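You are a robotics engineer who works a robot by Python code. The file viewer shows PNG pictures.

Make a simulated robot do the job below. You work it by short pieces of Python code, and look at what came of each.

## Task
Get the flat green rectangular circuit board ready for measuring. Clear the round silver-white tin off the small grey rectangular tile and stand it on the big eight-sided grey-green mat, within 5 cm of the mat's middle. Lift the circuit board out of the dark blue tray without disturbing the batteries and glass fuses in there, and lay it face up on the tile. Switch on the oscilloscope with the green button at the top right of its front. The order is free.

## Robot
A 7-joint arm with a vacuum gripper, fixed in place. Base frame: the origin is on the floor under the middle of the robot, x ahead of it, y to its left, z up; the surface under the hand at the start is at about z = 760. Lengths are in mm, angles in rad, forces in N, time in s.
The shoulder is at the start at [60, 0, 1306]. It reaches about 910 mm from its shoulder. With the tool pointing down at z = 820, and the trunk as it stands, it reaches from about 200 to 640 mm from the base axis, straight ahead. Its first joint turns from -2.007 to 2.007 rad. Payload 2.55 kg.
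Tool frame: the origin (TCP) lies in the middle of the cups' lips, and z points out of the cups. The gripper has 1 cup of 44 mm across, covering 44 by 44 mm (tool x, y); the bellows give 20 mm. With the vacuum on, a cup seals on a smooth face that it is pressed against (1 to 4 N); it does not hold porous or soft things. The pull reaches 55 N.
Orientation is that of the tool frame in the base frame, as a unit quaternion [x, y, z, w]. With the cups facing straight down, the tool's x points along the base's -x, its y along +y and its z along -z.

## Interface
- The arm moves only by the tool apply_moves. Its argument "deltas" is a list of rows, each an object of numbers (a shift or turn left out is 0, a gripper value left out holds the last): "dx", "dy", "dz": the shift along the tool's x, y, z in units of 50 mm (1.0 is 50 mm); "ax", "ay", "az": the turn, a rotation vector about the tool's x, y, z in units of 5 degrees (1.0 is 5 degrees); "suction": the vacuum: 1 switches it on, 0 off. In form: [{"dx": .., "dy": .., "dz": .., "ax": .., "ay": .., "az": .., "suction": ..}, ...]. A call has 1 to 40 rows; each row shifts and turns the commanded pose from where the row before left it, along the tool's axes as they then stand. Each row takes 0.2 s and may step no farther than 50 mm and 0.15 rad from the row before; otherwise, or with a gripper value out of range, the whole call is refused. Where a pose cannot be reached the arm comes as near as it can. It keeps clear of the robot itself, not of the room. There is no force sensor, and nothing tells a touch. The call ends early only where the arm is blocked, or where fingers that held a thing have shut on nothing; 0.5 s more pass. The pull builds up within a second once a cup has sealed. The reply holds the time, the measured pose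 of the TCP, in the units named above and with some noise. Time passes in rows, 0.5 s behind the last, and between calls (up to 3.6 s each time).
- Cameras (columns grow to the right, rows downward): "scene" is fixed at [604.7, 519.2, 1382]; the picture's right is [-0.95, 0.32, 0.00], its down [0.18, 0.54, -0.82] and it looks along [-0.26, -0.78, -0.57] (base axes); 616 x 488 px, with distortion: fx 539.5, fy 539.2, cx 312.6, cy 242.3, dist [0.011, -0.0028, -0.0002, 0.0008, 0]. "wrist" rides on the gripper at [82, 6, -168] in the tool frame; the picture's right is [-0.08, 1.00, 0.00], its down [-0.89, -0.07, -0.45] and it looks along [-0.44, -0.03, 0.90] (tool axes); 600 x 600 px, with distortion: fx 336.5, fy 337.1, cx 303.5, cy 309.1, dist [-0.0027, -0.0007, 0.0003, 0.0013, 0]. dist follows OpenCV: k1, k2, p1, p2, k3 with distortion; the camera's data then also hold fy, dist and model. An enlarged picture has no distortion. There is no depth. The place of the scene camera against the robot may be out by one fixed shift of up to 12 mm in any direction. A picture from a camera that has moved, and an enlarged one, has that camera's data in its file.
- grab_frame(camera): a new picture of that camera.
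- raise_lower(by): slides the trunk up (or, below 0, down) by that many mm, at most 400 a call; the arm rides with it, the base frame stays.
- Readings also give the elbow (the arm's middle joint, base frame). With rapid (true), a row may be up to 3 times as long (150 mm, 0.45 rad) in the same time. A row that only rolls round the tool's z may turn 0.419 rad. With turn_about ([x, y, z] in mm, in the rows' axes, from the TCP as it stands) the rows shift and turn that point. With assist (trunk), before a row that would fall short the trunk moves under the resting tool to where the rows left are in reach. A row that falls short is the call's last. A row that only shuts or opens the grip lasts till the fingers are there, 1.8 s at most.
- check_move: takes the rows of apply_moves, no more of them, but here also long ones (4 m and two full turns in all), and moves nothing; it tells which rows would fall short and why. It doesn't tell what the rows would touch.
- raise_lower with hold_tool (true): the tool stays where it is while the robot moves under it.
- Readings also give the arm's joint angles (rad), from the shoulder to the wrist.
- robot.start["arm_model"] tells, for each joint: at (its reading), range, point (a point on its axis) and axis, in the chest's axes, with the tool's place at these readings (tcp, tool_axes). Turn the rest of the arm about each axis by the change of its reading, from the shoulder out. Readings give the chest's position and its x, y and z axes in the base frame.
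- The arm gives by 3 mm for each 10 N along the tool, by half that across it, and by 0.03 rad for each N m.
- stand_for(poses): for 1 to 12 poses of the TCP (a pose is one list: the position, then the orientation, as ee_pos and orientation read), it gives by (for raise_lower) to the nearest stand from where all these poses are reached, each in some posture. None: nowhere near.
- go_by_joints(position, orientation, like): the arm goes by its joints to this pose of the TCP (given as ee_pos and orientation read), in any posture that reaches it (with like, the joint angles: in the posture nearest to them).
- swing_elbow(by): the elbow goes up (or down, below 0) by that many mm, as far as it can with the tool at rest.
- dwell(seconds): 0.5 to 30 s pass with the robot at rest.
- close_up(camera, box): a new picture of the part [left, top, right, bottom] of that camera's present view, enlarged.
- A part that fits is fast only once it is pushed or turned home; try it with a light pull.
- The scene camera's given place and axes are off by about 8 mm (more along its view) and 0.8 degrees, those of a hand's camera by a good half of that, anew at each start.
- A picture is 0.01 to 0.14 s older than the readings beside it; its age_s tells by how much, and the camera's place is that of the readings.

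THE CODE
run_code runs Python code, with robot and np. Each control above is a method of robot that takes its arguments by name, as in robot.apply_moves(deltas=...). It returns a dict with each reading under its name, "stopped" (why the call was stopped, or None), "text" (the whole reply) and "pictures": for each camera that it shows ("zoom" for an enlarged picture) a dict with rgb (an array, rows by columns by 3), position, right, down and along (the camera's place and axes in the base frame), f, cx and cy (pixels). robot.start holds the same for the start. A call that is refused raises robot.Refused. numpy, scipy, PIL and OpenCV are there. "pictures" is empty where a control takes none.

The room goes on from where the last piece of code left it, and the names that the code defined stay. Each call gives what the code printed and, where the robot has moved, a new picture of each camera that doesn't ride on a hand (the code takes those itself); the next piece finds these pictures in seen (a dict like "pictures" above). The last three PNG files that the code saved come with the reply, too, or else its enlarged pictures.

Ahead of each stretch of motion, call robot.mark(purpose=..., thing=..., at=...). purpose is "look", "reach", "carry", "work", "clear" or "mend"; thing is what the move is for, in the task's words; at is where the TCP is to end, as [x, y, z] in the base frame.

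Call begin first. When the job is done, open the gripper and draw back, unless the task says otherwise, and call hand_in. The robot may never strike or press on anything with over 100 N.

Request:
begin()

```text
The code runs in /workdir/runs/start0.
time: 0.0
ee_pos: [375.1, 11.2, 1042.5]
orientation: [-0.001, 1.0, -0.002, 0.0]
joint angles: [-0.03, 0.007, 0.616, 1.977, 0.0, 0.539, 0.03]
elbow: [181.4, 4.4, 1571.3]
trunk travel left (down, up): [-858.0, 132.0]
chest position: [0.6, 0.9, 1305.1]
chest axes: [[1.0, 0.0002, -0.0004], [-0.0002, 1.0, -0.0011], [0.0004, 0.0011, 1.0]]
at 0 s; pictures: scene
```

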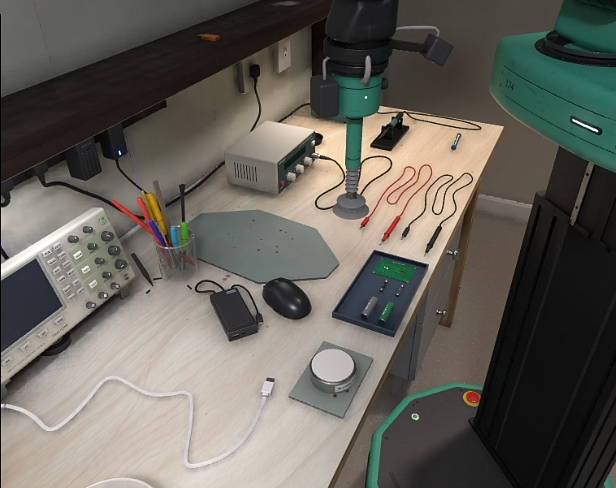

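```python
from PIL import Image
import json
print({k:(v if k not in('pictures',) else list(v)) for k,v in robot.start.items()})
w=robot.grab_frame(camera='wrist')
print(w['text'])
pw=w['pictures']['wrist']
print({k:v for k,v in pw.items() if k!='rgb'})
Image.fromarray(pw['rgb']).resize((1200,1200),Image.LANCZOS).save('w0.png')
s=robot.grab_frame(camera='scene');ps=s['pictures']['scene']
print({k:v for k,v in ps.items() if k!='rgb'})
Image.fromarray(ps['rgb']).resize((1232,976),Image.LANCZOS).save('s0.png')
```

```text
{'stopped': None, 'text': 'time: 0.0\nee_pos: [375.1, 11.2, 1042.5]\norientation: [-0.001, 1.0, -0.002, 0.0]\njoint angles: [-0.03, 0.007, 0.616, 1.977, 0.0, 0.539, 0.03]\nelbow: [181.4, 4.4, 1571.3]\ntrunk travel left (down, up): [-858.0, 132.0]\nchest position: [0.6, 0.9, 1305.1]\nchest axes: [[1.0, 0.0002, -0.0004], [-0.0002, 1.0, -0.0011], [0.0004, 0.0011, 1.0]]', 'time': 0.0, 'ee_pos': [375.1, 11.2, 1042.5], 'orientation': [-0.001, 1.0, -0.002, 0.0], 'joint angles': [-0.03, 0.007, 0.616, 1.977, 0.0, 0.539, 0.03], 'elbow': [181.4, 4.4, 1571.3], 'trunk travel left (down, up)': [-858.0, 132.0], 'chest position': [0.6, 0.9, 1305.1], 'chest axes': [[1.0, 0.0002, -0.0004], [-0.0002, 1.0, -0.0011], [0.0004, 0.0011, 1.0]], 'pictures': ['scene', 'wrist'], 'arm_model': {'at': [-0.02985, 0.00733, 0.61628, 1.97798, 0.0, 0.53983, 0.02967], 'range': [[-1.95477, 1.95477], [-0.31416, 2.70526], [-0.45379, 1.65806], [0.03491, 2.56563], [-2.86234, 2.86234], [-2.00713, 0.95993], [-3.00197, 3.00197]], 'point': [[59.5, -1.3, -99.8], [59.5, -1.4, 0.2], [60.6, -1.6, 157.1], [181.1, 1.9, 263.6], [263.8, 4.4, 195.2], [374.4, 7.9, 10.8], [374.4, 8.0, -59.2]], 'axis': [[0.0004, 0.0011, -1.0], [-0.0298, 0.9996, 0.0011], [-0.0298, 0.9996, 0.0011], [-0.0298, 0.9996, 0.0011], [0.5141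, 0.0163, -0.8576], [-0.0298, 0.9996, 0.0011], [0.0004, 0.0011, -1.0]], 'slides': [False, False, False, False, False, False, False], 'tcp': [374.5, 8.2, -262.2], 'tool_axes': [[-1.0, -0.0002, -0.0004], [-0.0002, 1.0, 0.0011], [0.0004, 0.0011, -1.0]]}}
taken
{'position': array([ 292.4,   17.3, 1211. ]), 'right': array([ 7.850e-02,  9.969e-01, -9.000e-04]), 'down': array([ 0.893 , -0.0699,  0.4445]), 'along': array([ 0.4431, -0.0358, -0.8957]), 'f': 336.5, 'cx': 303.5, 'cy': 309.1, 'fy': 337.1, 'dist': array([-0.0027, -0.0007,  0.0003,  0.0013,  0.    ]), 'model': 'radial', 'age_s': 0.054}
{'position': array([ 604.7,  519.2, 1382. ]), 'right': array([-0.9474,  0.32  ,  0.    ]), 'down': array([ 0.1831,  0.5419, -0.8202]), 'along': array([-0.2625, -0.7771, -0.572 ]), 'f': 539.5, 'cx': 312.6, 'cy': 242.3, 'fy': 539.2, 'dist': array([ 0.011 , -0.0028, -0.0002,  0.0008,  0.    ]), 'model': 'radial', 'age_s': 0.08}
at 0 s; pictures: w0.png, s0.png
```

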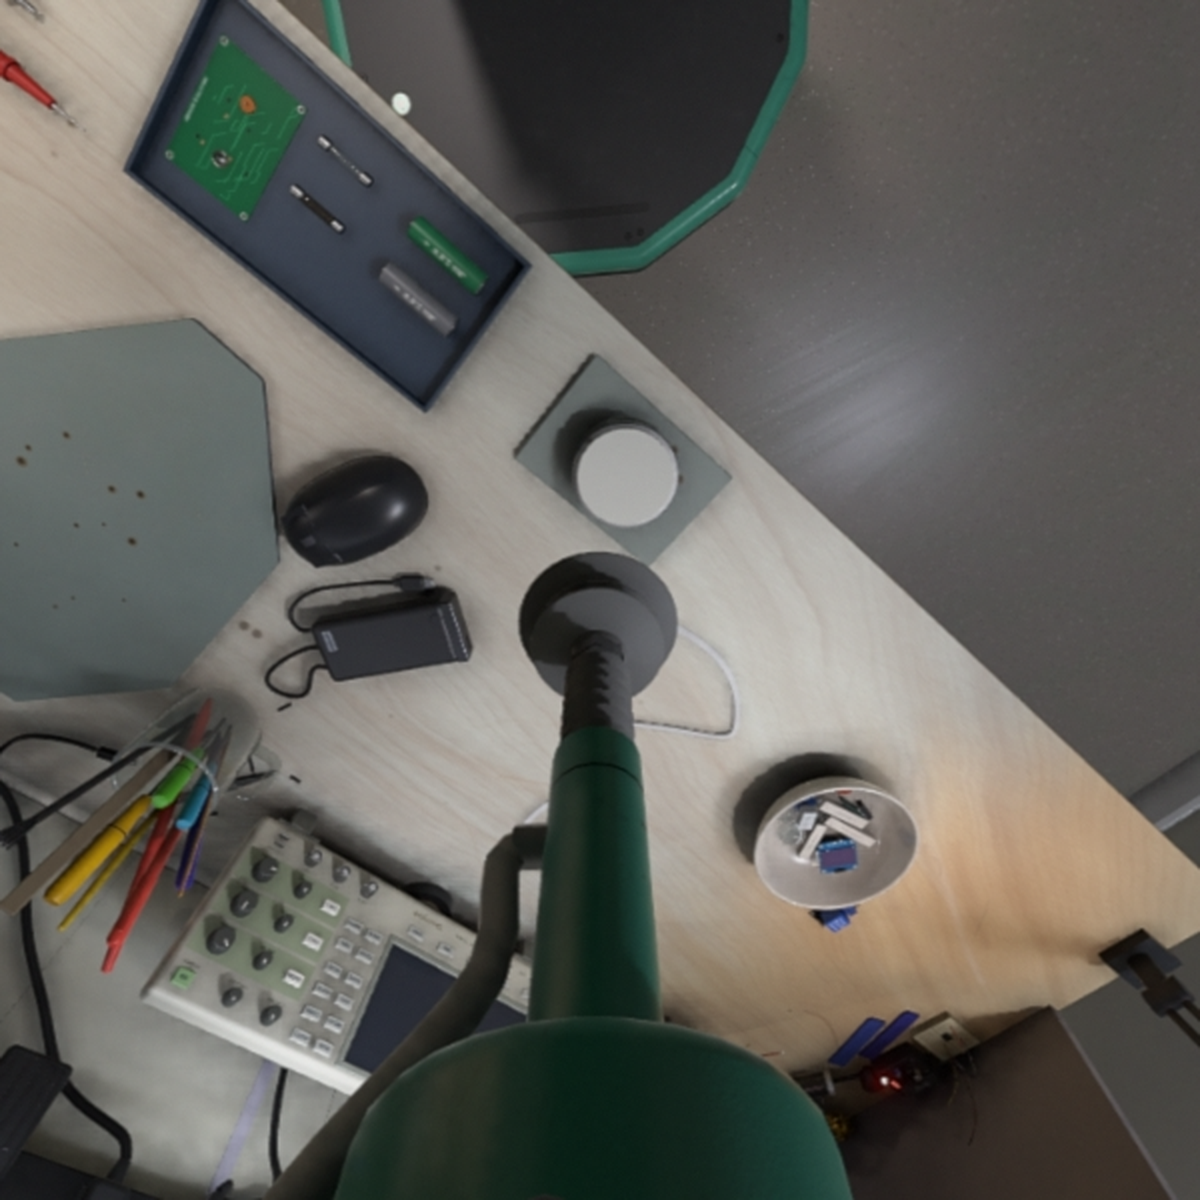

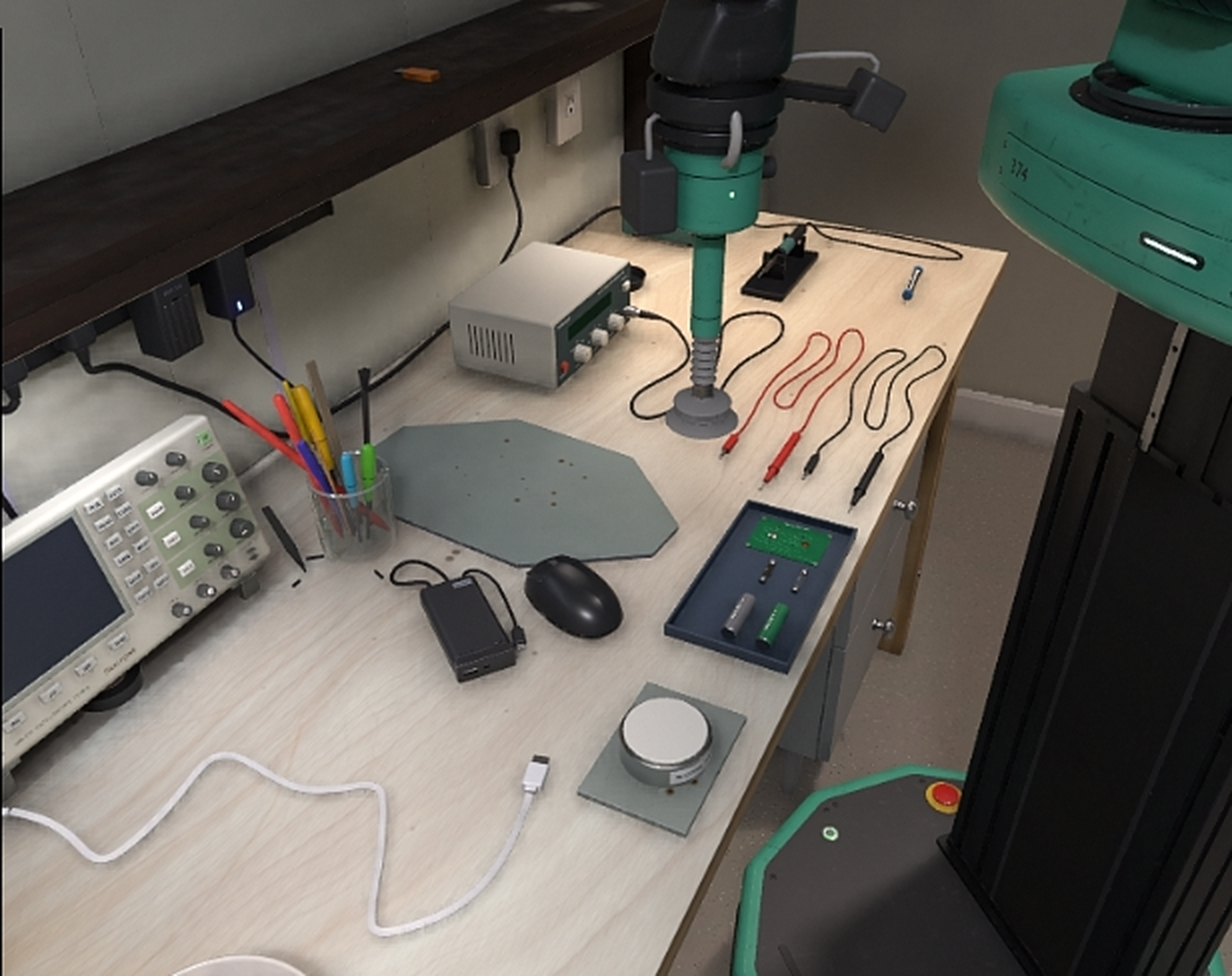

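```python
Z={}
def zoom(cam,box,name):
    r=robot.close_up(camera=cam,box=box)
    p=r['pictures']['zoom']; Z[name]=p
    Image.fromarray(p['rgb']).save(name+'.png')
    print(name,p['rgb'].shape,{k:v for k,v in p.items() if k!='rgb'})
    return p
zoom('wrist',[65,10,175,120],'wb')
zoom('scene',[345,230,445,330],'sb')
zoom('wrist',[250,170,370,290],'wt')
```

```text
wb (600, 600, 3) {'position': array([ 292.4,   17.3, 1211. ]), 'right': array([ 7.850e-02,  9.969e-01, -9.000e-04]), 'down': array([ 0.893 , -0.0699,  0.4445]), 'along': array([ 0.4431, -0.0358, -0.8957]), 'f': 1806.5, 'cx': 1292.8, 'cy': 1615.8, 'age_s': 0.054}
sb (488, 616, 3) {'position': array([ 604.7,  519.2, 1382. ]), 'right': array([-0.9474,  0.32  ,  0.    ]), 'down': array([ 0.1831,  0.5419, -0.8202]), 'along': array([-0.2625, -0.7771, -0.572 ]), 'f': 2630.1, 'cx': -93.4, 'cy': 60.1, 'age_s': 0.08}
wt (600, 600, 3) {'position': array([ 292.4,   17.3, 1211. ]), 'right': array([ 7.850e-02,  9.969e-01, -9.000e-04]), 'down': array([ 0.893 , -0.0699,  0.4445]), 'along': array([ 0.4431, -0.0358, -0.8957]), 'f': 1681.4, 'cx': 267.9, 'cy': 694.8, 'age_s': 0.054}
at 0 s; pictures: wb.png, sb.png, wt.png
```

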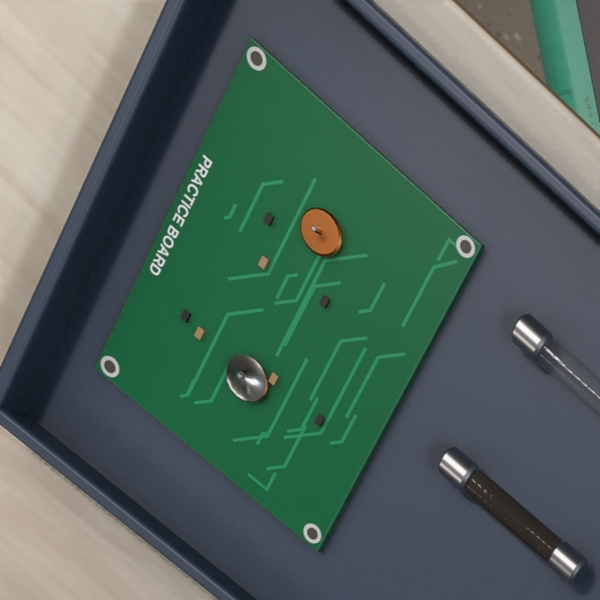

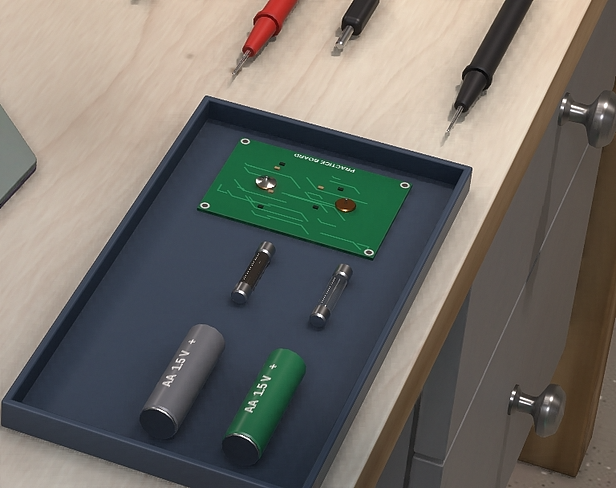

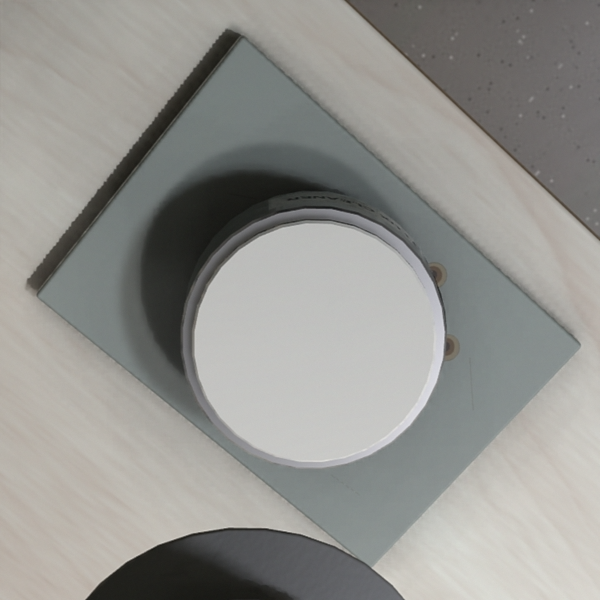

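```python
zoom('scene',[280,330,385,425],'st')
zoom('scene',[40,195,165,320],'so')
zoom('wrist',[55,395,205,545],'wo')
```

```text
st (488, 616, 3) {'position': array([ 604.7,  519.2, 1382. ]), 'right': array([-0.9474,  0.32  ,  0.    ]), 'down': array([ 0.1831,  0.5419, -0.8202]), 'along': array([-0.2625, -0.7771, -0.572 ]), 'f': 2771.7, 'cx': 205.8, 'cy': -450.7, 'age_s': 0.08}
so (488, 616, 3) {'position': array([ 604.7,  519.2, 1382. ]), 'right': array([-0.9474,  0.32  ,  0.    ]), 'down': array([ 0.1831,  0.5419, -0.8202]), 'along': array([-0.2625, -0.7771, -0.572 ]), 'f': 2104.4, 'cx': 1126.6, 'cy': 184.4, 'age_s': 0.08}
wo (600, 600, 3) {'position': array([ 292.4,   17.3, 1211. ]), 'right': array([ 7.850e-02,  9.969e-01, -9.000e-04]), 'down': array([ 0.893 , -0.0699,  0.4445]), 'along': array([ 0.4431, -0.0358, -0.8957]), 'f': 1331.9, 'cx': 990.5, 'cy': -338.1, 'age_s': 0.054}
at 0 s; pictures: st.png, so.png, wo.png
```

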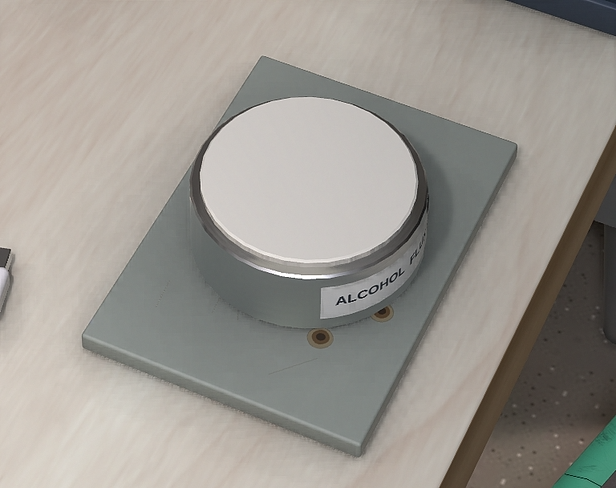

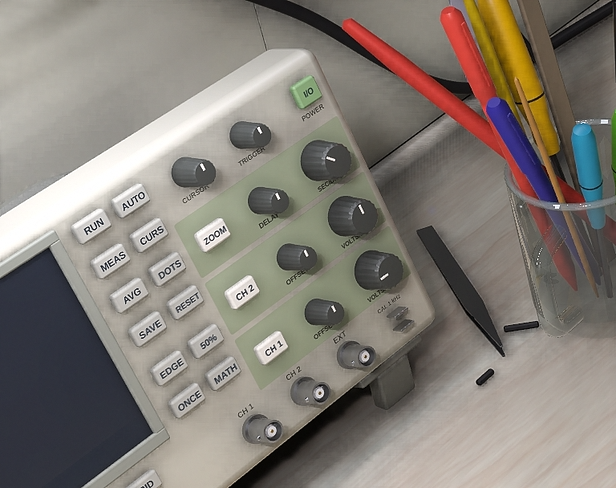

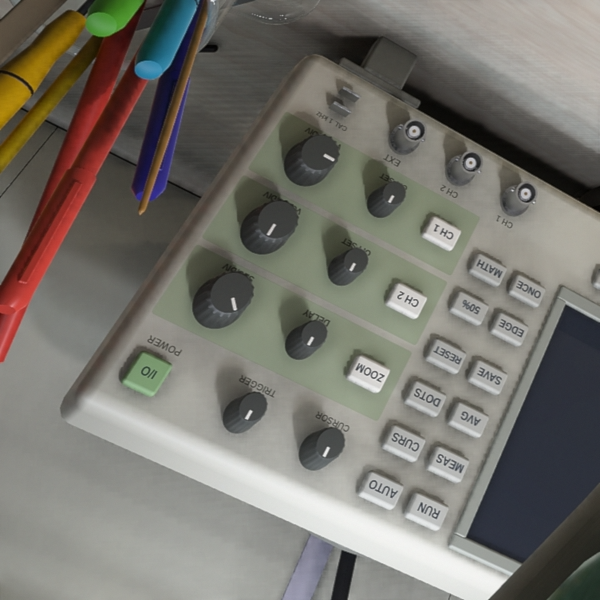

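```python
import cv2
from scipy.spatial.transform import Rotation as R
from scipy.optimize import least_squares
np.set_printoptions(precision=2,suppress=True,linewidth=150)
def ray(p,uv):
    f=p['f'];fy=p.get('fy',f)
    if 'dist' in p:
        K=np.array([[f,0,p['cx']],[0,fy,p['cy']],[0,0,1.]])
        x,y=cv2.undistortPoints(np.array([[uv]],float),K,np.array(p['dist']))[0,0]
    else: x,y=(uv[0]-p['cx'])/f,(uv[1]-p['cy'])/fy
    d=x*np.array(p['right'])+y*np.array(p['down'])+np.array(p['along'])
    return np.array(p['position'],float),d/np.linalg.norm(d)
def onz(p,uv,z):
    o,d=ray(p,uv);return o+d*(z-o[2])/d[2]
def trir(rays):
    A=sum(np.eye(3)-np.outer(d,d) for o,d in rays);b=sum((np.eye(3)-np.outer(d,d))@o for o,d in rays)
    X=np.linalg.solve(A,b);return X,[np.linalg.norm(np.cross(X-o,d)) for o,d in rays]
def proj(p,X):
    v=np.array(X)-p['position'];z=v@p['along']
    return np.array([p['cx']+p['f']*(v@p['right'])/z,p['cy']+p.get('fy',p['f'])*(v@p['down'])/z]).T
C={'h1':[('wb',(257,58)),('sb',(405,185))],'h2':[('wb',(465,246)),('sb',(369,252))],'h3':[('wb',(312,533)),('sb',(204,205))],'h4':[('wb',(109,366)),('sb',(245,141))],
't1':[('wt',(243,36)),('st',(517,144))],'t2':[('wt',(580,345)),('st',(360,446))],'t3':[('wt',(370,566)),('st',(82,335))],'t4':[('wt',(39,294)),('st',(263,56))],
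'sp1':[('wt',(436,275)),('st',(381,312))],'sp2':[('wt',(449,346)),('st',(320,337))],
'tin':[('wt',(314,342)),('st',(309,178))],
'pow':[('wo',(147,373)),('so',(308,92))],'zoom':[('wo',(369,372)),('so',(214,236))],'ch2':[('wo',(407,300)),('so',(244,292))],'ch1':[('wo',(441,232)),('so',(273,349))],
'run':[('wo',(427,510)),('so',(93,226))],'auto':[('wo',(381,490)),('so',(133,199))],'once':[('wo',(526,289)),('so',(190,402))],'math':[('wo',(488,268)),('so',(226,373))],
'ext':[('wo',(414,131)),('so',(366,357))],'b2':[('wo',(472,162)),('so',(321,393))],'b1':[('wo',(526,193)),('so',(273,431))],
'sec':[('wo',(232,297)),('so',(336,160))],'trig':[('wo',(253,407)),('so',(260,135))],
'red':[('wo',(0,356)),('so',(348,23))]}
for k,v in C.items():
    X,e=trir([ray(Z[n],uv) for n,uv in v]);print(k,X,np.array(e))
zoom('scene',[320,165,385,230],'sc')
print(proj(Z['sc'],robot.start['ee_pos']))
zoom('scene',[170,180,350,310],'sm')
zoom('scene',[280,0,480,230],'sg')
```

```text
h1 [ 166.08 -174.06  767.49] [3.13 3.13]
h2 [ 197.53 -142.63  766.84] [2.86 2.86]
h3 [ 242.87 -190.21  764.42] [2.85 2.85]
h4 [ 210.8  -222.49  764.38] [2.98 2.98]
t1 [332.21   6.64 767.08] [1.92 1.92]
t2 [415.65  90.45 766.25] [1.05 1.05]
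t3 [475.07  31.19 765.45] [0.95 0.95]
t4 [391.38 -52.54 765.8 ] [1.66 1.66]
sp1 [394.08  52.26 767.8 ] [1.54 1.54]
sp2 [413.19  55.05 767.88] [1.57 1.57]
tin [403.49  19.03 790.26] [1.62 1.62]
pow [ 692.56 -306.14  906.29] [2.1 2.1]
zoom [ 735.87 -252.56  878.05] [2.06 2.06]
ch2 [ 730.26 -247.02  851.79] [1.9 1.9]
ch1 [ 725.24 -242.51  823.85] [2.05 2.05]
run [ 772.15 -228.14  908.55] [2.23 2.23]
auto [ 758.16 -241.17  909.27] [2.15 2.15]
once [ 756.35 -212.98  827.78] [2.34 2.34]
math [ 742.38 -225.68  828.57] [1.85 1.85]
ext [ 691.79 -253.81  801.34] [1.64 1.64]
b2 [ 710.57 -234.    801.97] [1.48 1.48]
b1 [ 730.02 -215.44  801.95] [1.65 1.65]
sec [ 686.62 -286.87  882.25] [1.81 1.81]
trig [ 711.27 -274.26  908.04] [1.72 1.72]
red [ 673.32 -347.02  912.6 ] [1.09 1.09]
sc (488, 616, 3) {'position': array([ 604.7,  519.2, 1382. ]), 'right': array([-0.95,  0.32,  0.  ]), 'down': array([ 0.18,  0.54, -0.82]), 'along': array([-0.26, -0.78, -0.57]), 'f': 4048.6, 'cx': 8.6, 'cy': 580.1, 'age_s': 0.08}
[351.35 337.73]
sm (488, 616, 3) {'position': array([ 604.7,  519.2, 1382. ]), 'right': array([-0.95,  0.32,  0.  ]), 'down': array([ 0.18,  0.54, -0.82]), 'along': array([-0.26, -0.78, -0.57]), 'f': 1846.0, 'cx': 487.9, 'cy': 234.4, 'age_s': 0.08}
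sg (488, 616, 3) {'position': array([ 604.7,  519.2, 1382. ]), 'right': array([-0.95,  0.32,  0.  ]), 'down': array([ 0.18,  0.54, -0.82]), 'along': array([-0.26, -0.78, -0.57]), 'f': 1145.9, 'cx': 165.1, 'cy': 513.6, 'age_s': 0.08}
at 0 s; pictures: sc.png, sm.png, sg.png
```

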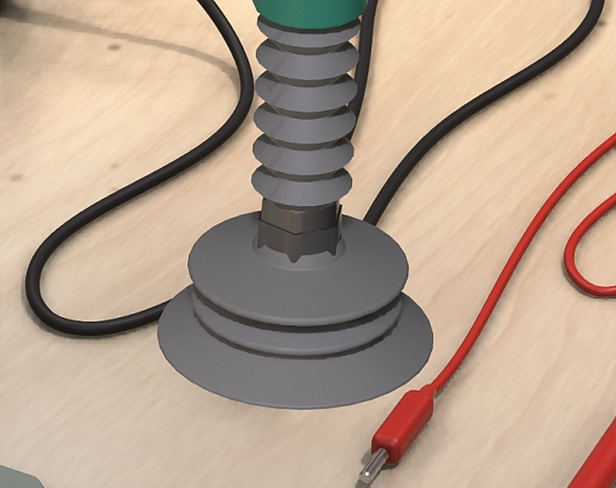

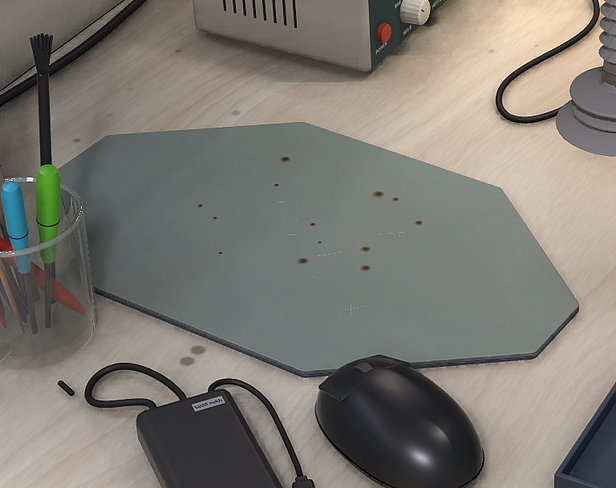

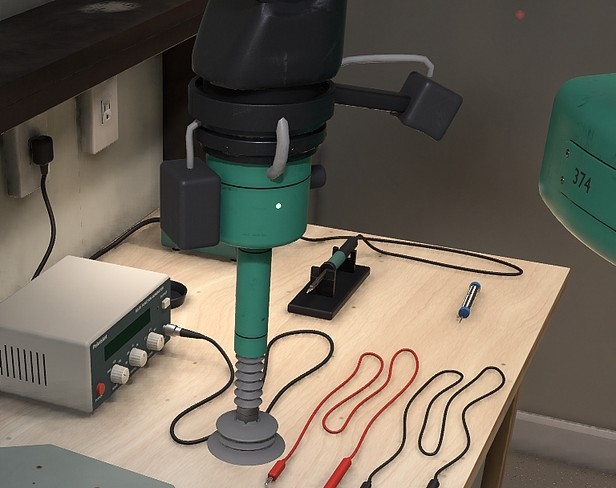

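```python
zoom('wrist',[250,262,350,362],'wc')
zoom('wrist',[0,150,210,360],'wm')
zoom('scene',[0,60,230,300],'sh')
```

```text
wc (600, 600, 3) {'position': array([ 292.4,   17.3, 1211. ]), 'right': array([ 0.08,  1.  , -0.  ]), 'down': array([ 0.89, -0.07,  0.44]), 'along': array([ 0.44, -0.04, -0.9 ]), 'f': 2018.3, 'cx': 321.1, 'cy': 282.7, 'age_s': 0.054}
wm (600, 600, 3) {'position': array([ 292.4,   17.3, 1211. ]), 'right': array([ 0.08,  1.  , -0.  ]), 'down': array([ 0.89, -0.07,  0.44]), 'along': array([ 0.44, -0.04, -0.9 ]), 'f': 951.1, 'cx': 864.6, 'cy': 453.8, 'age_s': 0.054}
sh (488, 616, 3) {'position': array([ 604.7,  519.2, 1382. ]), 'right': array([-0.95,  0.32,  0.  ]), 'down': array([ 0.18,  0.54, -0.82]), 'along': array([-0.26, -0.78, -0.57]), 'f': 1096.7, 'cx': 633.2, 'cy': 370.1, 'age_s': 0.08}
at 0 s; pictures: wc.png, wm.png, sh.png
```

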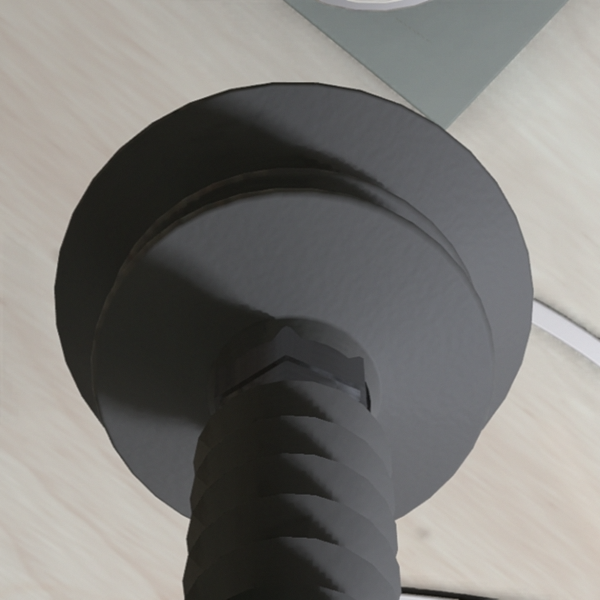

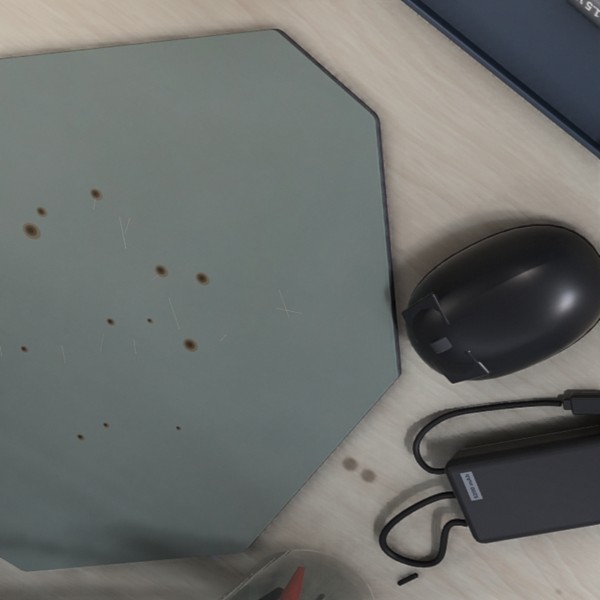

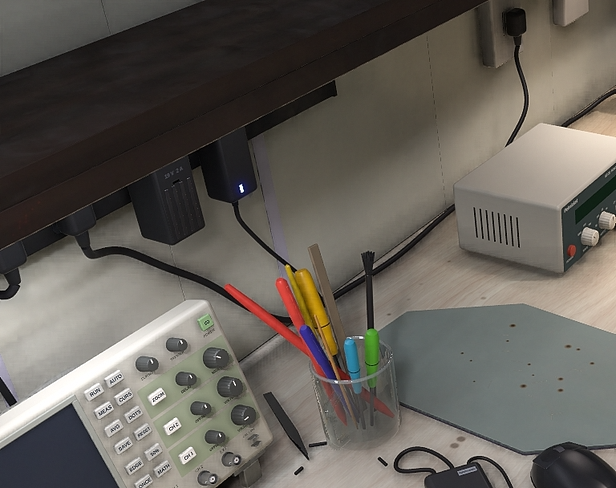

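```python
C.pop('red',None)
Cm={'m1':[('wm',(95.5,193.5)),('sm',(418.5,222.5))],'m2':[('wm',(41.5,211.5)),('sm',(395.5,199))],'m3':[('wm',(31,230.5)),('sm',(378.5,194))],
'm4':[('wm',(160.5,270.5)),('sm',(365.5,249))],'m5':[('wm',(202,278.5)),('sm',(365.5,268))],'m6':[('wm',(190,344.5)),('sm',(303,260.5))],
'm7':[('wm',(110.5,321.5)),('sm',(313,224))],'m8':[('wm',(24,349)),('sm',(276,185))],'m9':[('wm',(80.5,437)),('sm',(200,205.5))],'m10':[('wm',(178,427.5)),('sm',(220.5,253))],
'd1':[('wm',(350,464)),('sm',(197,350))],'d2':[('wm',(368,476)),('sm',(187,361))]}
C.update(Cm)
rim={'wc':[(55,290),(60,257),(72,213),(115,153),(184,105),(272,83),(317,83),(403,105),(471,153),(515,213),(533,290),(524,366),(503,402),(65,365),(86,402)],
'sc':[(158,340),(165,315),(172,370),(205,393),(250,406),(295,409),(345,404),(390,389),(422,365),(434,335),(423,310)]}
def corr(p,x):
    q=dict(p);M=np.array([p['right'],p['down'],p['along']]).T
    u,_,vt=np.linalg.svd(M);M=u@vt
    q['position']=np.array(p['position'])+M@x[:3]
    M2=M@R.from_rotvec(x[3:6]).as_matrix()
    q['right'],q['down'],q['along']=M2.T;return q
keys=list(C)
X0=np.array([trir([ray(Z[n],uv) for n,uv in C[k]])[0] for k in keys])
tcp0=np.array([374.8,10.8,1042.8])
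def res(x):
    cams={n:corr(p,x[:6] if n[0]=='w' else x[6:12]) for n,p in Z.items()}
    X=dict(zip(keys,x[12:].reshape(-1,3)));r=[]
    for k in keys:
        for n,uv in C[k]:
            r+=list((proj(cams[n],X[k])-uv)/(4 if k in('tin','sec','trig') else 1.2))
    for n,pts in rim.items():
        for uv in pts: r.append((np.linalg.norm(onz(cams[n],uv,tcp0[2])-tcp0)-22)/1.2)
    for g in (['h1','h2','h3','h4'],['t1','t2','t3','t4'],['m%d'%i for i in range(1,11)],['run','auto'],['once','math'],['ext','b1','b2']):
        z=np.array([X[k][2] for k in g]);r+=list((z-z.mean())/0.3)
    r.append((X['d1'][2]-760)/4)
    r+=list(x[:3]/2.7)+list(x[3:6]/0.0046)+list(x[6:9]/7)+list(x[9:12]/0.009)
    return np.array(r)
sol=least_squares(res,np.r_[np.zeros(12),X0.ravel()],x_scale='jac')
xw,xs=sol.x[:6],sol.x[6:12];print(xw[:3],np.degrees(xw[3:]),xs[:3],np.degrees(xs[3:]),sol.cost)
P=dict(zip(keys,sol.x[12:].reshape(-1,3)))
cov=np.linalg.inv(sol.jac.T@sol.jac);sd=np.sqrt(np.diag(cov))[12:].reshape(-1,3)
for k,s_ in zip(keys,sd):print(k,P[k],s_)
cam=lambda n:corr(Z[n],xw if n[0]=='w' else xs)
zm=P['m1'][2]
mc=[onz(cam('sm'),uv,zm) for uv in [(107,135),(304,122),(500,187),(579,307),(536,354),(305,372)]]+[onz(cam('wm'),uv,zm) for uv in [(247,551),(24,571)]]
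print(np.array(mc),np.mean(mc,0))
```

```text
[ 1.53 -2.45  0.72] [0.1  0.31 0.1 ] [ 6.78 -3.33 -2.13] [-0.26  0.18  0.53] 9.291677720927849
h1 [ 162.12 -167.02  768.06] [1.79 1.89 2.19]
h2 [ 193.68 -135.67  768.04] [1.57 1.66 2.17]
h3 [ 239.22 -181.34  768.05] [1.44 1.87 2.18]
h4 [ 207.53 -212.97  768.04] [1.64 2.11 2.19]
t1 [327.94  11.96 768.75] [1.   1.02 1.87]
t2 [411.19  94.94 768.56] [1.08 1.07 1.87]
t3 [469.88  35.95 768.64] [1.22 1.07 1.87]
t4 [386.55 -46.57 768.8 ] [1.01 1.16 1.87]
sp1 [389.58  57.05 769.96] [1.01 1.01 1.9 ]
sp2 [408.57  59.75 770.21] [1.04 1.02 1.9 ]
tin [398.7   24.03 792.9 ] [1.19 1.28 2.38]
pow [ 681.57 -295.57  911.3 ] [2.54 2.56 1.77]
zoom [ 725.22 -243.94  882.91] [2.72 2.41 1.86]
ch2 [ 719.87 -238.43  856.94] [2.7  2.4  1.96]
ch1 [ 715.11 -233.95  829.33] [2.7  2.42 2.08]
run [ 761.17 -220.33  913.04] [2.86 2.32 1.74]
auto [ 747.51 -233.42  913.25] [2.8  2.35 1.74]
once [ 746.08 -205.15  833.28] [2.83 2.32 2.02]
math [ 732.44 -217.94  833.43] [2.76 2.35 2.02]
ext [ 681.92 -244.49  807.41] [2.54 2.41 2.1 ]
b2 [ 700.86 -225.57  807.46] [2.62 2.34 2.1 ]
b1 [ 720.25 -207.49  807.43] [2.71 2.29 2.1 ]
sec [ 676.01 -276.75  887.49] [2.98 3.29 2.66]
trig [ 700.41 -264.8   912.62] [3.04 3.16 2.45]
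m1 [ 348.73 -333.21  768.86] [1.67 2.8  2.39]
m2 [ 354.53 -361.18  768.87] [1.76 3.02 2.39]
m3 [ 362.54 -369.93  768.87] [1.79 3.09 2.39]
m4 [ 385.48 -318.18  768.85] [1.64 2.69 2.38]
m5 [ 390.7  -300.26  768.87] [1.6  2.56 2.38]
m6 [ 422.27 -318.81  768.87] [1.7  2.71 2.38]
m7 [ 407.78 -352.22  768.89] [1.78 2.96 2.39]
m8 [ 418.13 -400.1   768.86] [1.95 3.33 2.39]
m9 [ 466.17 -393.62  768.88] [2.04 3.31 2.39]
m10 [ 465.   -342.12  768.86] [1.89 2.91 2.38]
d1 [ 495.04 -265.82  763.04] [1.77 2.41 2.3 ]
d2 [ 502.2  -257.86  763.85] [1.78 2.45 2.45]
[[ 505.01 -491.34  768.86]
 [ 384.06 -464.66  768.86]
 [ 291.39 -352.46  768.86]
 [ 290.04 -225.74  768.86]
 [ 326.6  -195.11  768.86]
 [ 446.22 -221.59  768.86]
 [ 539.58 -334.16  768.86]
 [ 542.3  -460.06  768.86]] [ 415.65 -343.14  768.86]
at 0 s; pictures: none, as the robot has not moved
```

```python
zoom('wrist',[0,335,160,495],'wp')
zoom('scene',[95,170,225,295],'sp')
p=zoom('wrist',[0,400,200,600],'ws')
p2=zoom('wrist',[380,400,600,600],'ws2')
g=lambda a:(255*(a/255.)**0.55).astype(np.uint8)
Image.fromarray(np.hstack([g(p['rgb']),g(p2['rgb'])])).save('a.png')
Image.fromarray(g(ps['rgb'])).resize((1232,976),Image.LANCZOS).save('b.png')
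im=np.zeros((600,1216,3),np.uint8);im[:,:600]=Z['wp']['rgb'];im[:488,600:]=Z['sp']['rgb'];Image.fromarray(im).save('c.png')
```

```text
wp (600, 600, 3) {'position': array([ 292.4,   17.3, 1211. ]), 'right': array([ 0.08,  1.  , -0.  ]), 'down': array([ 0.89, -0.07,  0.44]), 'along': array([ 0.44, -0.04, -0.9 ]), 'f': 1246.4, 'cx': 1132.7, 'cy': -93.6, 'age_s': 0.054}
sp (488, 616, 3) {'position': array([ 604.7,  519.2, 1382. ]), 'right': array([-0.95,  0.32,  0.  ]), 'down': array([ 0.18,  0.54, -0.82]), 'along': array([-0.26, -0.78, -0.57]), 'f': 2104.4, 'cx': 902.9, 'cy': 281.8, 'age_s': 0.08}
ws (600, 600, 3) {'position': array([ 292.4,   17.3, 1211. ]), 'right': array([ 0.08,  1.  , -0.  ]), 'down': array([ 0.89, -0.07,  0.44]), 'along': array([ 0.44, -0.04, -0.9 ]), 'f': 994.6, 'cx': 906.4, 'cy': -266.7, 'age_s': 0.054}
ws2 (600, 600, 3) {'position': array([ 292.4,   17.3, 1211. ]), 'right': array([ 0.08,  1.  , -0.  ]), 'down': array([ 0.89, -0.07,  0.44]), 'along': array([ 0.44, -0.04, -0.9 ]), 'f': 915.9, 'cx': -207.6, 'cy': -219.7, 'age_s': 0.054}
at 0 s; pictures: a.png, b.png, c.png
```

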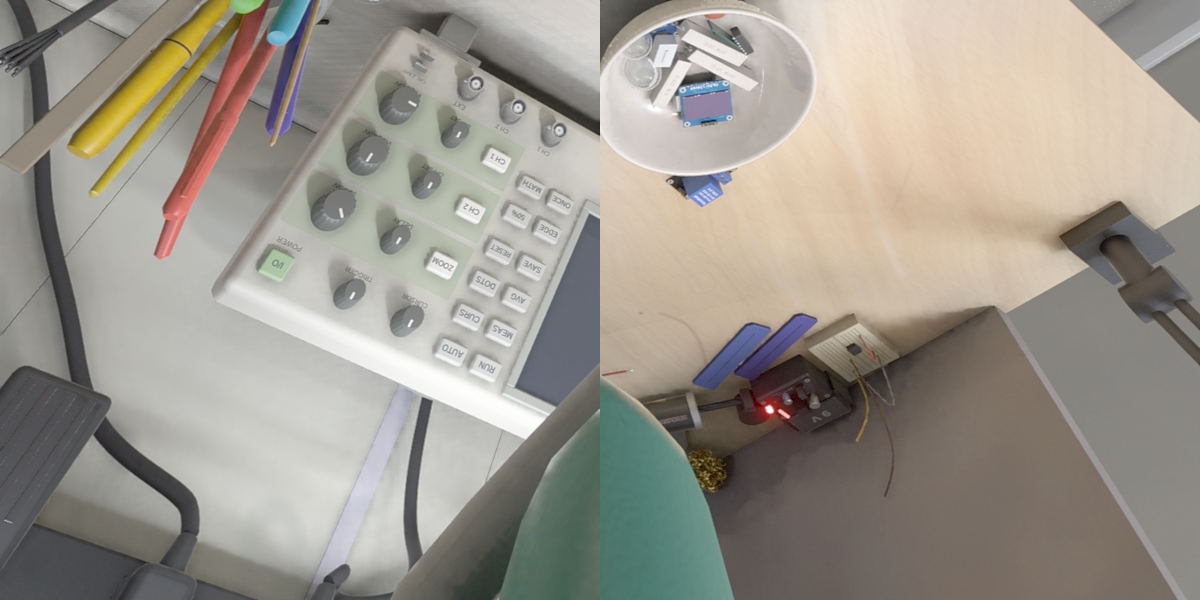

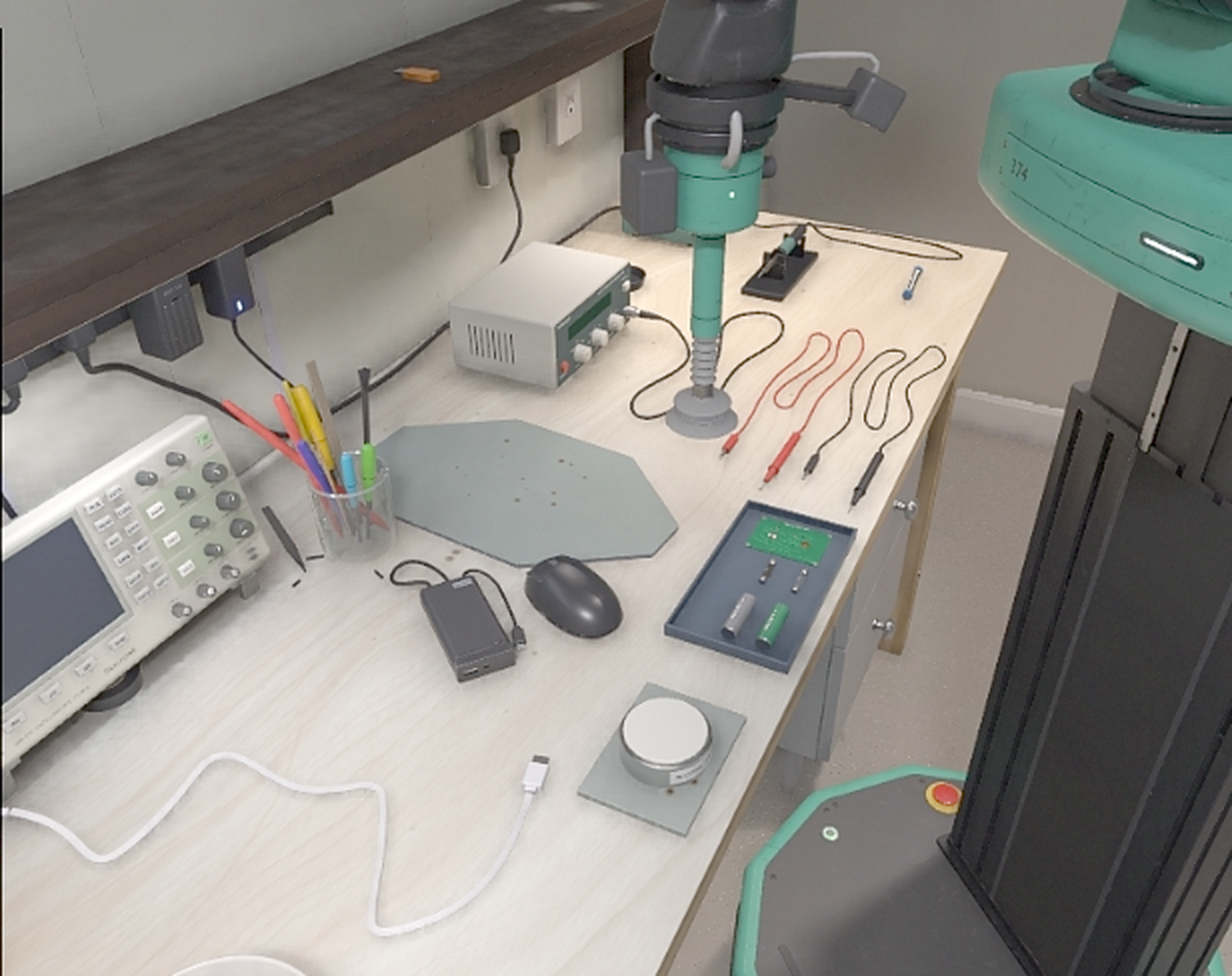

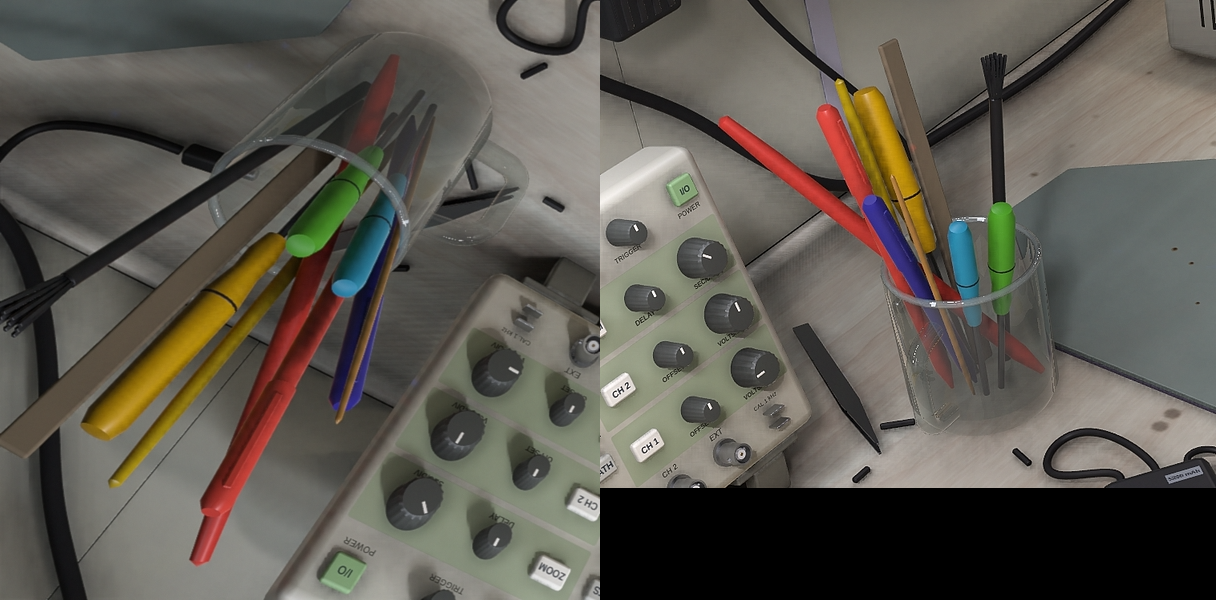

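```python
U=np.array([1,1,0])/2**.5;V=np.array([1,-1,0])/2**.5;W=np.array([0,0,1.])
uv_=lambda X:np.array(X)@np.array([U,V,W]).T
pens={'red1':((200,560),(124,121)),'red2':((212,511),(226,108)),'yel':((96,431),(264,91)),'yel2':((115,484),(240,82)),'ruler':((12,450),(287,42)),'brush':((8,320),(394,57)),'green':((300,245),(401,206)),'cyan':((344,288),(359,224)),'blue':((345,408),(271,199)),'stick':((338,423),(292,175))}
PT={}
for k,(a,b) in pens.items():
    X,e=trir([ray(cam('wp'),a),ray(cam('sp'),b)]);PT[k]=X;print(k,X,uv_(X),np.array(e))
cs=corr(ps,xs);cw=corr(pw,xw)
for uv in [(1006/2,252/2),(658/2,975/2),(626/2,205/2),(255/2,470/2),(560/2,235/2)]:print('table',uv,uv_(onz(cs,uv,762)))
print('support',uv_(onz(cam('ws2'),(396,307),762)))
X,e=trir([ray(cam('ws'),(22,367)),ray(cam('sh'),(205,226))]);print('adapter',uv_(X),e)
for uv in [(0,323/2),(655/2,8/2),(0,362/2),(650/2,36/2),(0,195/2)]:
    o,d=ray(cs,uv)
    print(uv,[uv_(o+d*(v-o@V)/(d@V)) for v in (600,650,700,750,880)])
zb=P['h1'][2]
bc=np.mean([P['h%d'%i] for i in range(1,5)],0);print('board',bc)
for n,uv in dict(c1=(252,38),c2=(483,245),c3=(319,550),c4=(95,369),cu=(321,231),sn=(247,378)).items():print(n,uv_(onz(cam('wb'),uv,zb)-bc))
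def fitc(pts):
    pts=np.array(pts)[:,:2];A=np.c_[2*pts,np.ones(len(pts))];s=np.linalg.lstsq(A,(pts**2).sum(1),rcond=None)[0];return s[:2],np.sqrt(s[2]+s[:2]@s[:2])
for z in (790,793,796):
  print(z,fitc([onz(cam('wt'),uv,z) for uv in [(194,340),(312,221),(435,340),(316,462),(228,257),(400,428)]]),fitc([onz(cam('st'),uv,z) for uv in [(201,176),(309,97),(417,178),(309,261)]]))
print('tile',np.mean([P['t%d'%i] for i in range(1,5)],0))
```

```text
red1 [ 662.56 -336.12  917.97] [230.83 706.17 917.97] [0.01 0.01]
red2 [ 618.98 -302.7   934.35] [223.64 651.73 934.35] [0.03 0.03]
yel [ 602.57 -349.35  913.94] [179.05 673.11 913.94] [0.2 0.2]
yel2 [ 611.75 -336.48  927.59] [194.65 670.49 927.59] [0.12 0.12]
ruler [ 588.58 -355.68  932.9 ] [164.69 667.69 932.9 ] [0.28 0.28]
brush [ 544.22 -342.83  923.67] [142.4  627.24 923.67] [0.29 0.29]
green [ 555.39 -280.51  883.97] [194.37 591.07 883.97] [0.57 0.57]
cyan [ 574.64 -272.16  884.22] [213.88 598.78 884.22] [0.38 0.38]
blue [ 608.35 -272.    904.84] [237.84 622.5  904.84] [0.04 0.04]
stick [ 598.02 -261.34  920.9 ] [238.07 607.66 920.9 ] [0.08 0.08]
table (503.0, 126.0) [-760.63  204.1   762.  ]
table (329.0, 487.5) [454.66 199.82 762.  ]
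table (313.0, 102.5) [-698.81  780.15  762.  ]
table (127.5, 235.0) [135.59 799.39 762.  ]
table (280.0, 117.5) [-546.24  815.96  762.  ]
support [1007.5   400.83  762.  ]
adapter [213.23 734.85 959.82] [np.float64(0.21750750028725535), np.float64(0.21750750028717708)]
(0, 161.5) [array([ 458.65,  600.  , 1118.1 ]), array([ 428.14,  650.  , 1093.55]), array([ 397.63,  700.  , 1069.  ]), array([ 367.12,  750.  , 1044.45]), array([287.79, 880.  , 980.62])]
(327.5, 4.0) [array([-406.65,  600.  , 1121.42]), array([-516.47,  650.  , 1097.18]), array([-626.29,  700.  , 1072.93]), array([-736.11,  750.  , 1048.69]), array([-1021.63,   880.  ,   985.65])]
(0, 181.0) [array([ 466.68,  600.  , 1097.77]), array([ 436.91,  650.  , 1071.36]), array([ 407.13,  700.  , 1044.95]), array([ 377.35,  750.  , 1018.54]), array([299.94, 880.  , 949.87])]
(325.0, 18.0) [array([-393.66,  600.  , 1094.07]), array([-502.29,  650.  , 1067.32]), array([-610.92,  700.  , 1040.57]), array([-719.55,  750.  , 1013.82]), array([-1001.98,   880.  ,   944.27])]
(0, 97.5) [array([ 433.33,  600.  , 1182.06]), array([ 400.5 ,  650.  , 1163.37]), array([ 367.67,  700.  , 1144.69]), array([ 334.83,  750.  , 1126.  ]), array([ 249.47,  880.  , 1077.41])]
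board [ 200.64 -174.25  768.05]
c1 [-24.2  -34.48   0.01]
c2 [ 24.99 -34.63   0.01]
c3 [24.83 34.08  0.01]
c4 [-24.43  34.56   0.01]
cu [ -0.35 -15.87   0.01]
sn [-0.4  15.98  0.01]
790 (array([400.3,  24.2]), np.float64(30.695421860139252)) (array([397.61,  20.96]), np.float64(30.467636965094638))
793 (array([399.51,  24.17]), np.float64(30.475786107433738)) (array([398.62,  23.48]), np.float64(30.31426356301984))
796 (array([398.73,  24.13]), np.float64(30.256150354726916)) (array([399.63,  26.  ]), np.float64(30.160890160935423))
tile [398.89  24.07 768.69]
at 0 s; pictures: none, as the robot has not moved
```

```python
from scipy.spatial.transform import Slerp
DOWN=R.from_quat([0,1,0,0])
cmd={'p':np.array([375.0,11.0,1042.7]),'R':R.from_quat(robot.start['orientation'])}
def curve(pts,rad):
    pts=[np.array(p,float) for p in pts];out=[pts[0]]
    for i in range(1,len(pts)-1):
        a,b,c=pts[i-1:i+2];la,lc=np.linalg.norm(a-b),np.linalg.norm(c-b)
        ra=min(rad,la*(0.75 if i==1 else .5));rc=min(rad,lc*(0.75 if i==len(pts)-2 else .5))
        A=b+(a-b)/la*ra;Cc=b+(c-b)/lc*rc
        out+=[(1-t)**2*A+2*t*(1-t)*b+t*t*Cc for t in np.linspace(0,1,20)]
    out.append(pts[-1]);return np.array(out)
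def plan(wps,Rt=None,vmax=42,acc=12,dec=9,rad=60,suction=None,start=None,rot=(0,1)):
    st=start or cmd;Rt=Rt if Rt is not None else st['R']
    c=curve([st['p']]+list(wps),rad);s=np.r_[0,np.cumsum(np.linalg.norm(np.diff(c,axis=0),axis=1))];L=s[-1]
    ang=(st['R'].inv()*Rt).magnitude();sl=Slerp([0,1],R.concatenate([st['R'],Rt]))
    for n in range(1,41):
        i=np.arange(n);v=np.minimum(np.minimum(acc*(i+.7),dec*(n-i-.4)),vmax)
        if v.sum()<L:continue
        f=np.cumsum(v)/v.sum();fr=np.clip((f-rot[0])/(rot[1]-rot[0]),0,1)
        if np.diff(np.r_[0,fr]).max()*ang<0.14:break
    rows=[];p=st['p'].copy();Rc=st['R']
    for a,b in zip(f,fr):
        q=np.array([np.interp(a*L,s,c[:,j]) for j in range(3)]);Rn=sl(min(1,b))
        d=Rc.inv().apply(q-p)/50;r=np.degrees((Rc.inv()*Rn).as_rotvec())/5
        row=dict(zip(['dx','dy','dz','ax','ay','az'],map(float,np.r_[d,r])))
        if suction is not None:row['suction']=suction
        rows.append(row);p,Rc=q,Rn
    return rows,{'p':p,'R':Rc}
def go(wps,pre=[],post=[],**k):
    global last
    rows,e=plan(wps,**k);last=robot.apply_moves(deltas=pre+rows+post);cmd.update(e)
    print(len(rows),'rows; aim',e['p'],e['R'].as_quat().round(4).tolist());print(last['text']);return last
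st=dict(cmd);rows=[]
for q in [(399,24,790),(399,24,880),(410,-337,880),(410,-337,790),(410,-337,860),(200.6,-174.3,860),(200.6,-174.3,762),(200.6,-174.3,850),(399,24,850),(399,24,765)]:
    d=st['R'].inv().apply(np.array(q)-st['p'])/50;st['p']=np.array(q,float);rows.append(dict(dx=d[0],dy=d[1],dz=d[2]))
def Rpress(deg,yaw=0):
    a=np.radians(deg);z=V*np.cos(a)-W*np.sin(a);y=U;x=np.cross(y,z);return R.from_euler('z',yaw,degrees=True)*R.from_matrix(np.array([x,y,z]).T)
Rp=Rpress(13);zp=Rp.apply([0,0,1])
for q,Rn in [(np.array([399,24,860.]),DOWN),(P['pow']+W*18-zp*110,Rp),(P['pow']+W*18+zp*20,Rp)]:
    d=st['R'].inv().apply(q-st['p'])/50;r=np.degrees((st['R'].inv()*Rn).as_rotvec())/5;st={'p':q,'R':Rn};rows.append(dict(zip(['dx','dy','dz','ax','ay','az'],map(float,np.r_[d,r]))))
print(robot.check_move(deltas=rows))
```

```text
{'stopped': None, 'text': 'would fall short: row 12 (row 12: joint 3, 6 at its end (1 is at the shoulder); short by 15.0 mm and 0.087 rad; another posture of the arm reaches the last pose; with assist the robot looks for a place from which the rows are in reach)', 'would fall short': 'row 12 (row 12: joint 3, 6 at its end (1 is at the shoulder); short by 15.0 mm and 0.087 rad; another posture of the arm reaches the last pose; with assist the robot looks for a place from which the rows are in reach)', 'pictures': {}}
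at 0 s; pictures: scene
```

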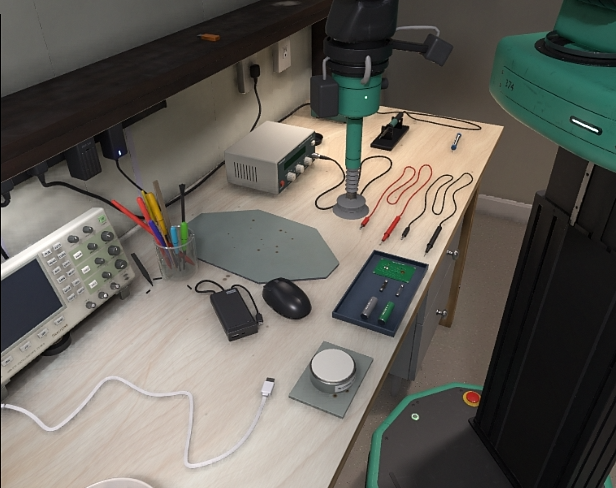

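```python
robot.mark(purpose='reach',thing='round silver-white tin',at=[399,24,787])
go([(399,24,900),(399,24,815)],Rt=DOWN,rad=100)
zoom('scene',[275,305,395,425],'s1')
zoom('wrist',[150,150,450,450],'w1')
Z['w1f']=robot.grab_frame(camera='wrist')['pictures']['wrist'];Image.fromarray(Z['w1f']['rgb']).save('w1f.png')
print(proj(cam('s1'),last['ee_pos']))
for k in ['t1','t2','t3','t4','sp1','sp2']:print(k,proj(cam('w1'),P[k]))
```

```text
10 rows; aim [399.  24. 815.] [0.0, 1.0, 0.0, 0.0]
time: 3.0
ee_pos: [398.2, 23.5, 816.5]
orientation: [0.0, 1.0, 0.001, 0.0]
joint angles: [-0.065, 0.707, 0.808, 1.494, 0.016, 0.133, 0.049]
elbow: [313.7, 15.3, 1399.2]
joints allow a turn about the tool's z of: [2.967, -2.967]
trunk travel left (down, up): [-858.0, 132.0]
chest position: [1.3, 0.9, 1305.3]
chest axes: [[1.0, 0.0, -0.001], [0.0, 1.0, -0.0012], [0.001, 0.0012, 1.0]]
s1 (488, 616, 3) {'position': array([ 604.7,  519.2, 1382. ]), 'right': array([-0.95,  0.32,  0.  ]), 'down': array([ 0.18,  0.54, -0.82]), 'along': array([-0.26, -0.78, -0.57]), 'f': 2194.1, 'cx': 217.0, 'cy': -255.2, 'age_s': 0.09}
w1 (600, 600, 3) {'position': array([315.2,  30.9, 983.9]), 'right': array([0.08, 1.  , 0.  ]), 'down': array([ 0.89, -0.07,  0.45]), 'along': array([ 0.45, -0.03, -0.89]), 'f': 671.8, 'cx': 307.7, 'cy': 318.2, 'age_s': 0.03}
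[300.82 194.67]
t1 [236.64  45.38]
t2 [504.58 282.71]
t3 [343.9  432.77]
t4 [ 85.35 247.25]
sp1 [394.46 233.29]
sp2 [403.53 285.27]
at 3 s; pictures: scene, s1.png, w1.png, w1f.png
```

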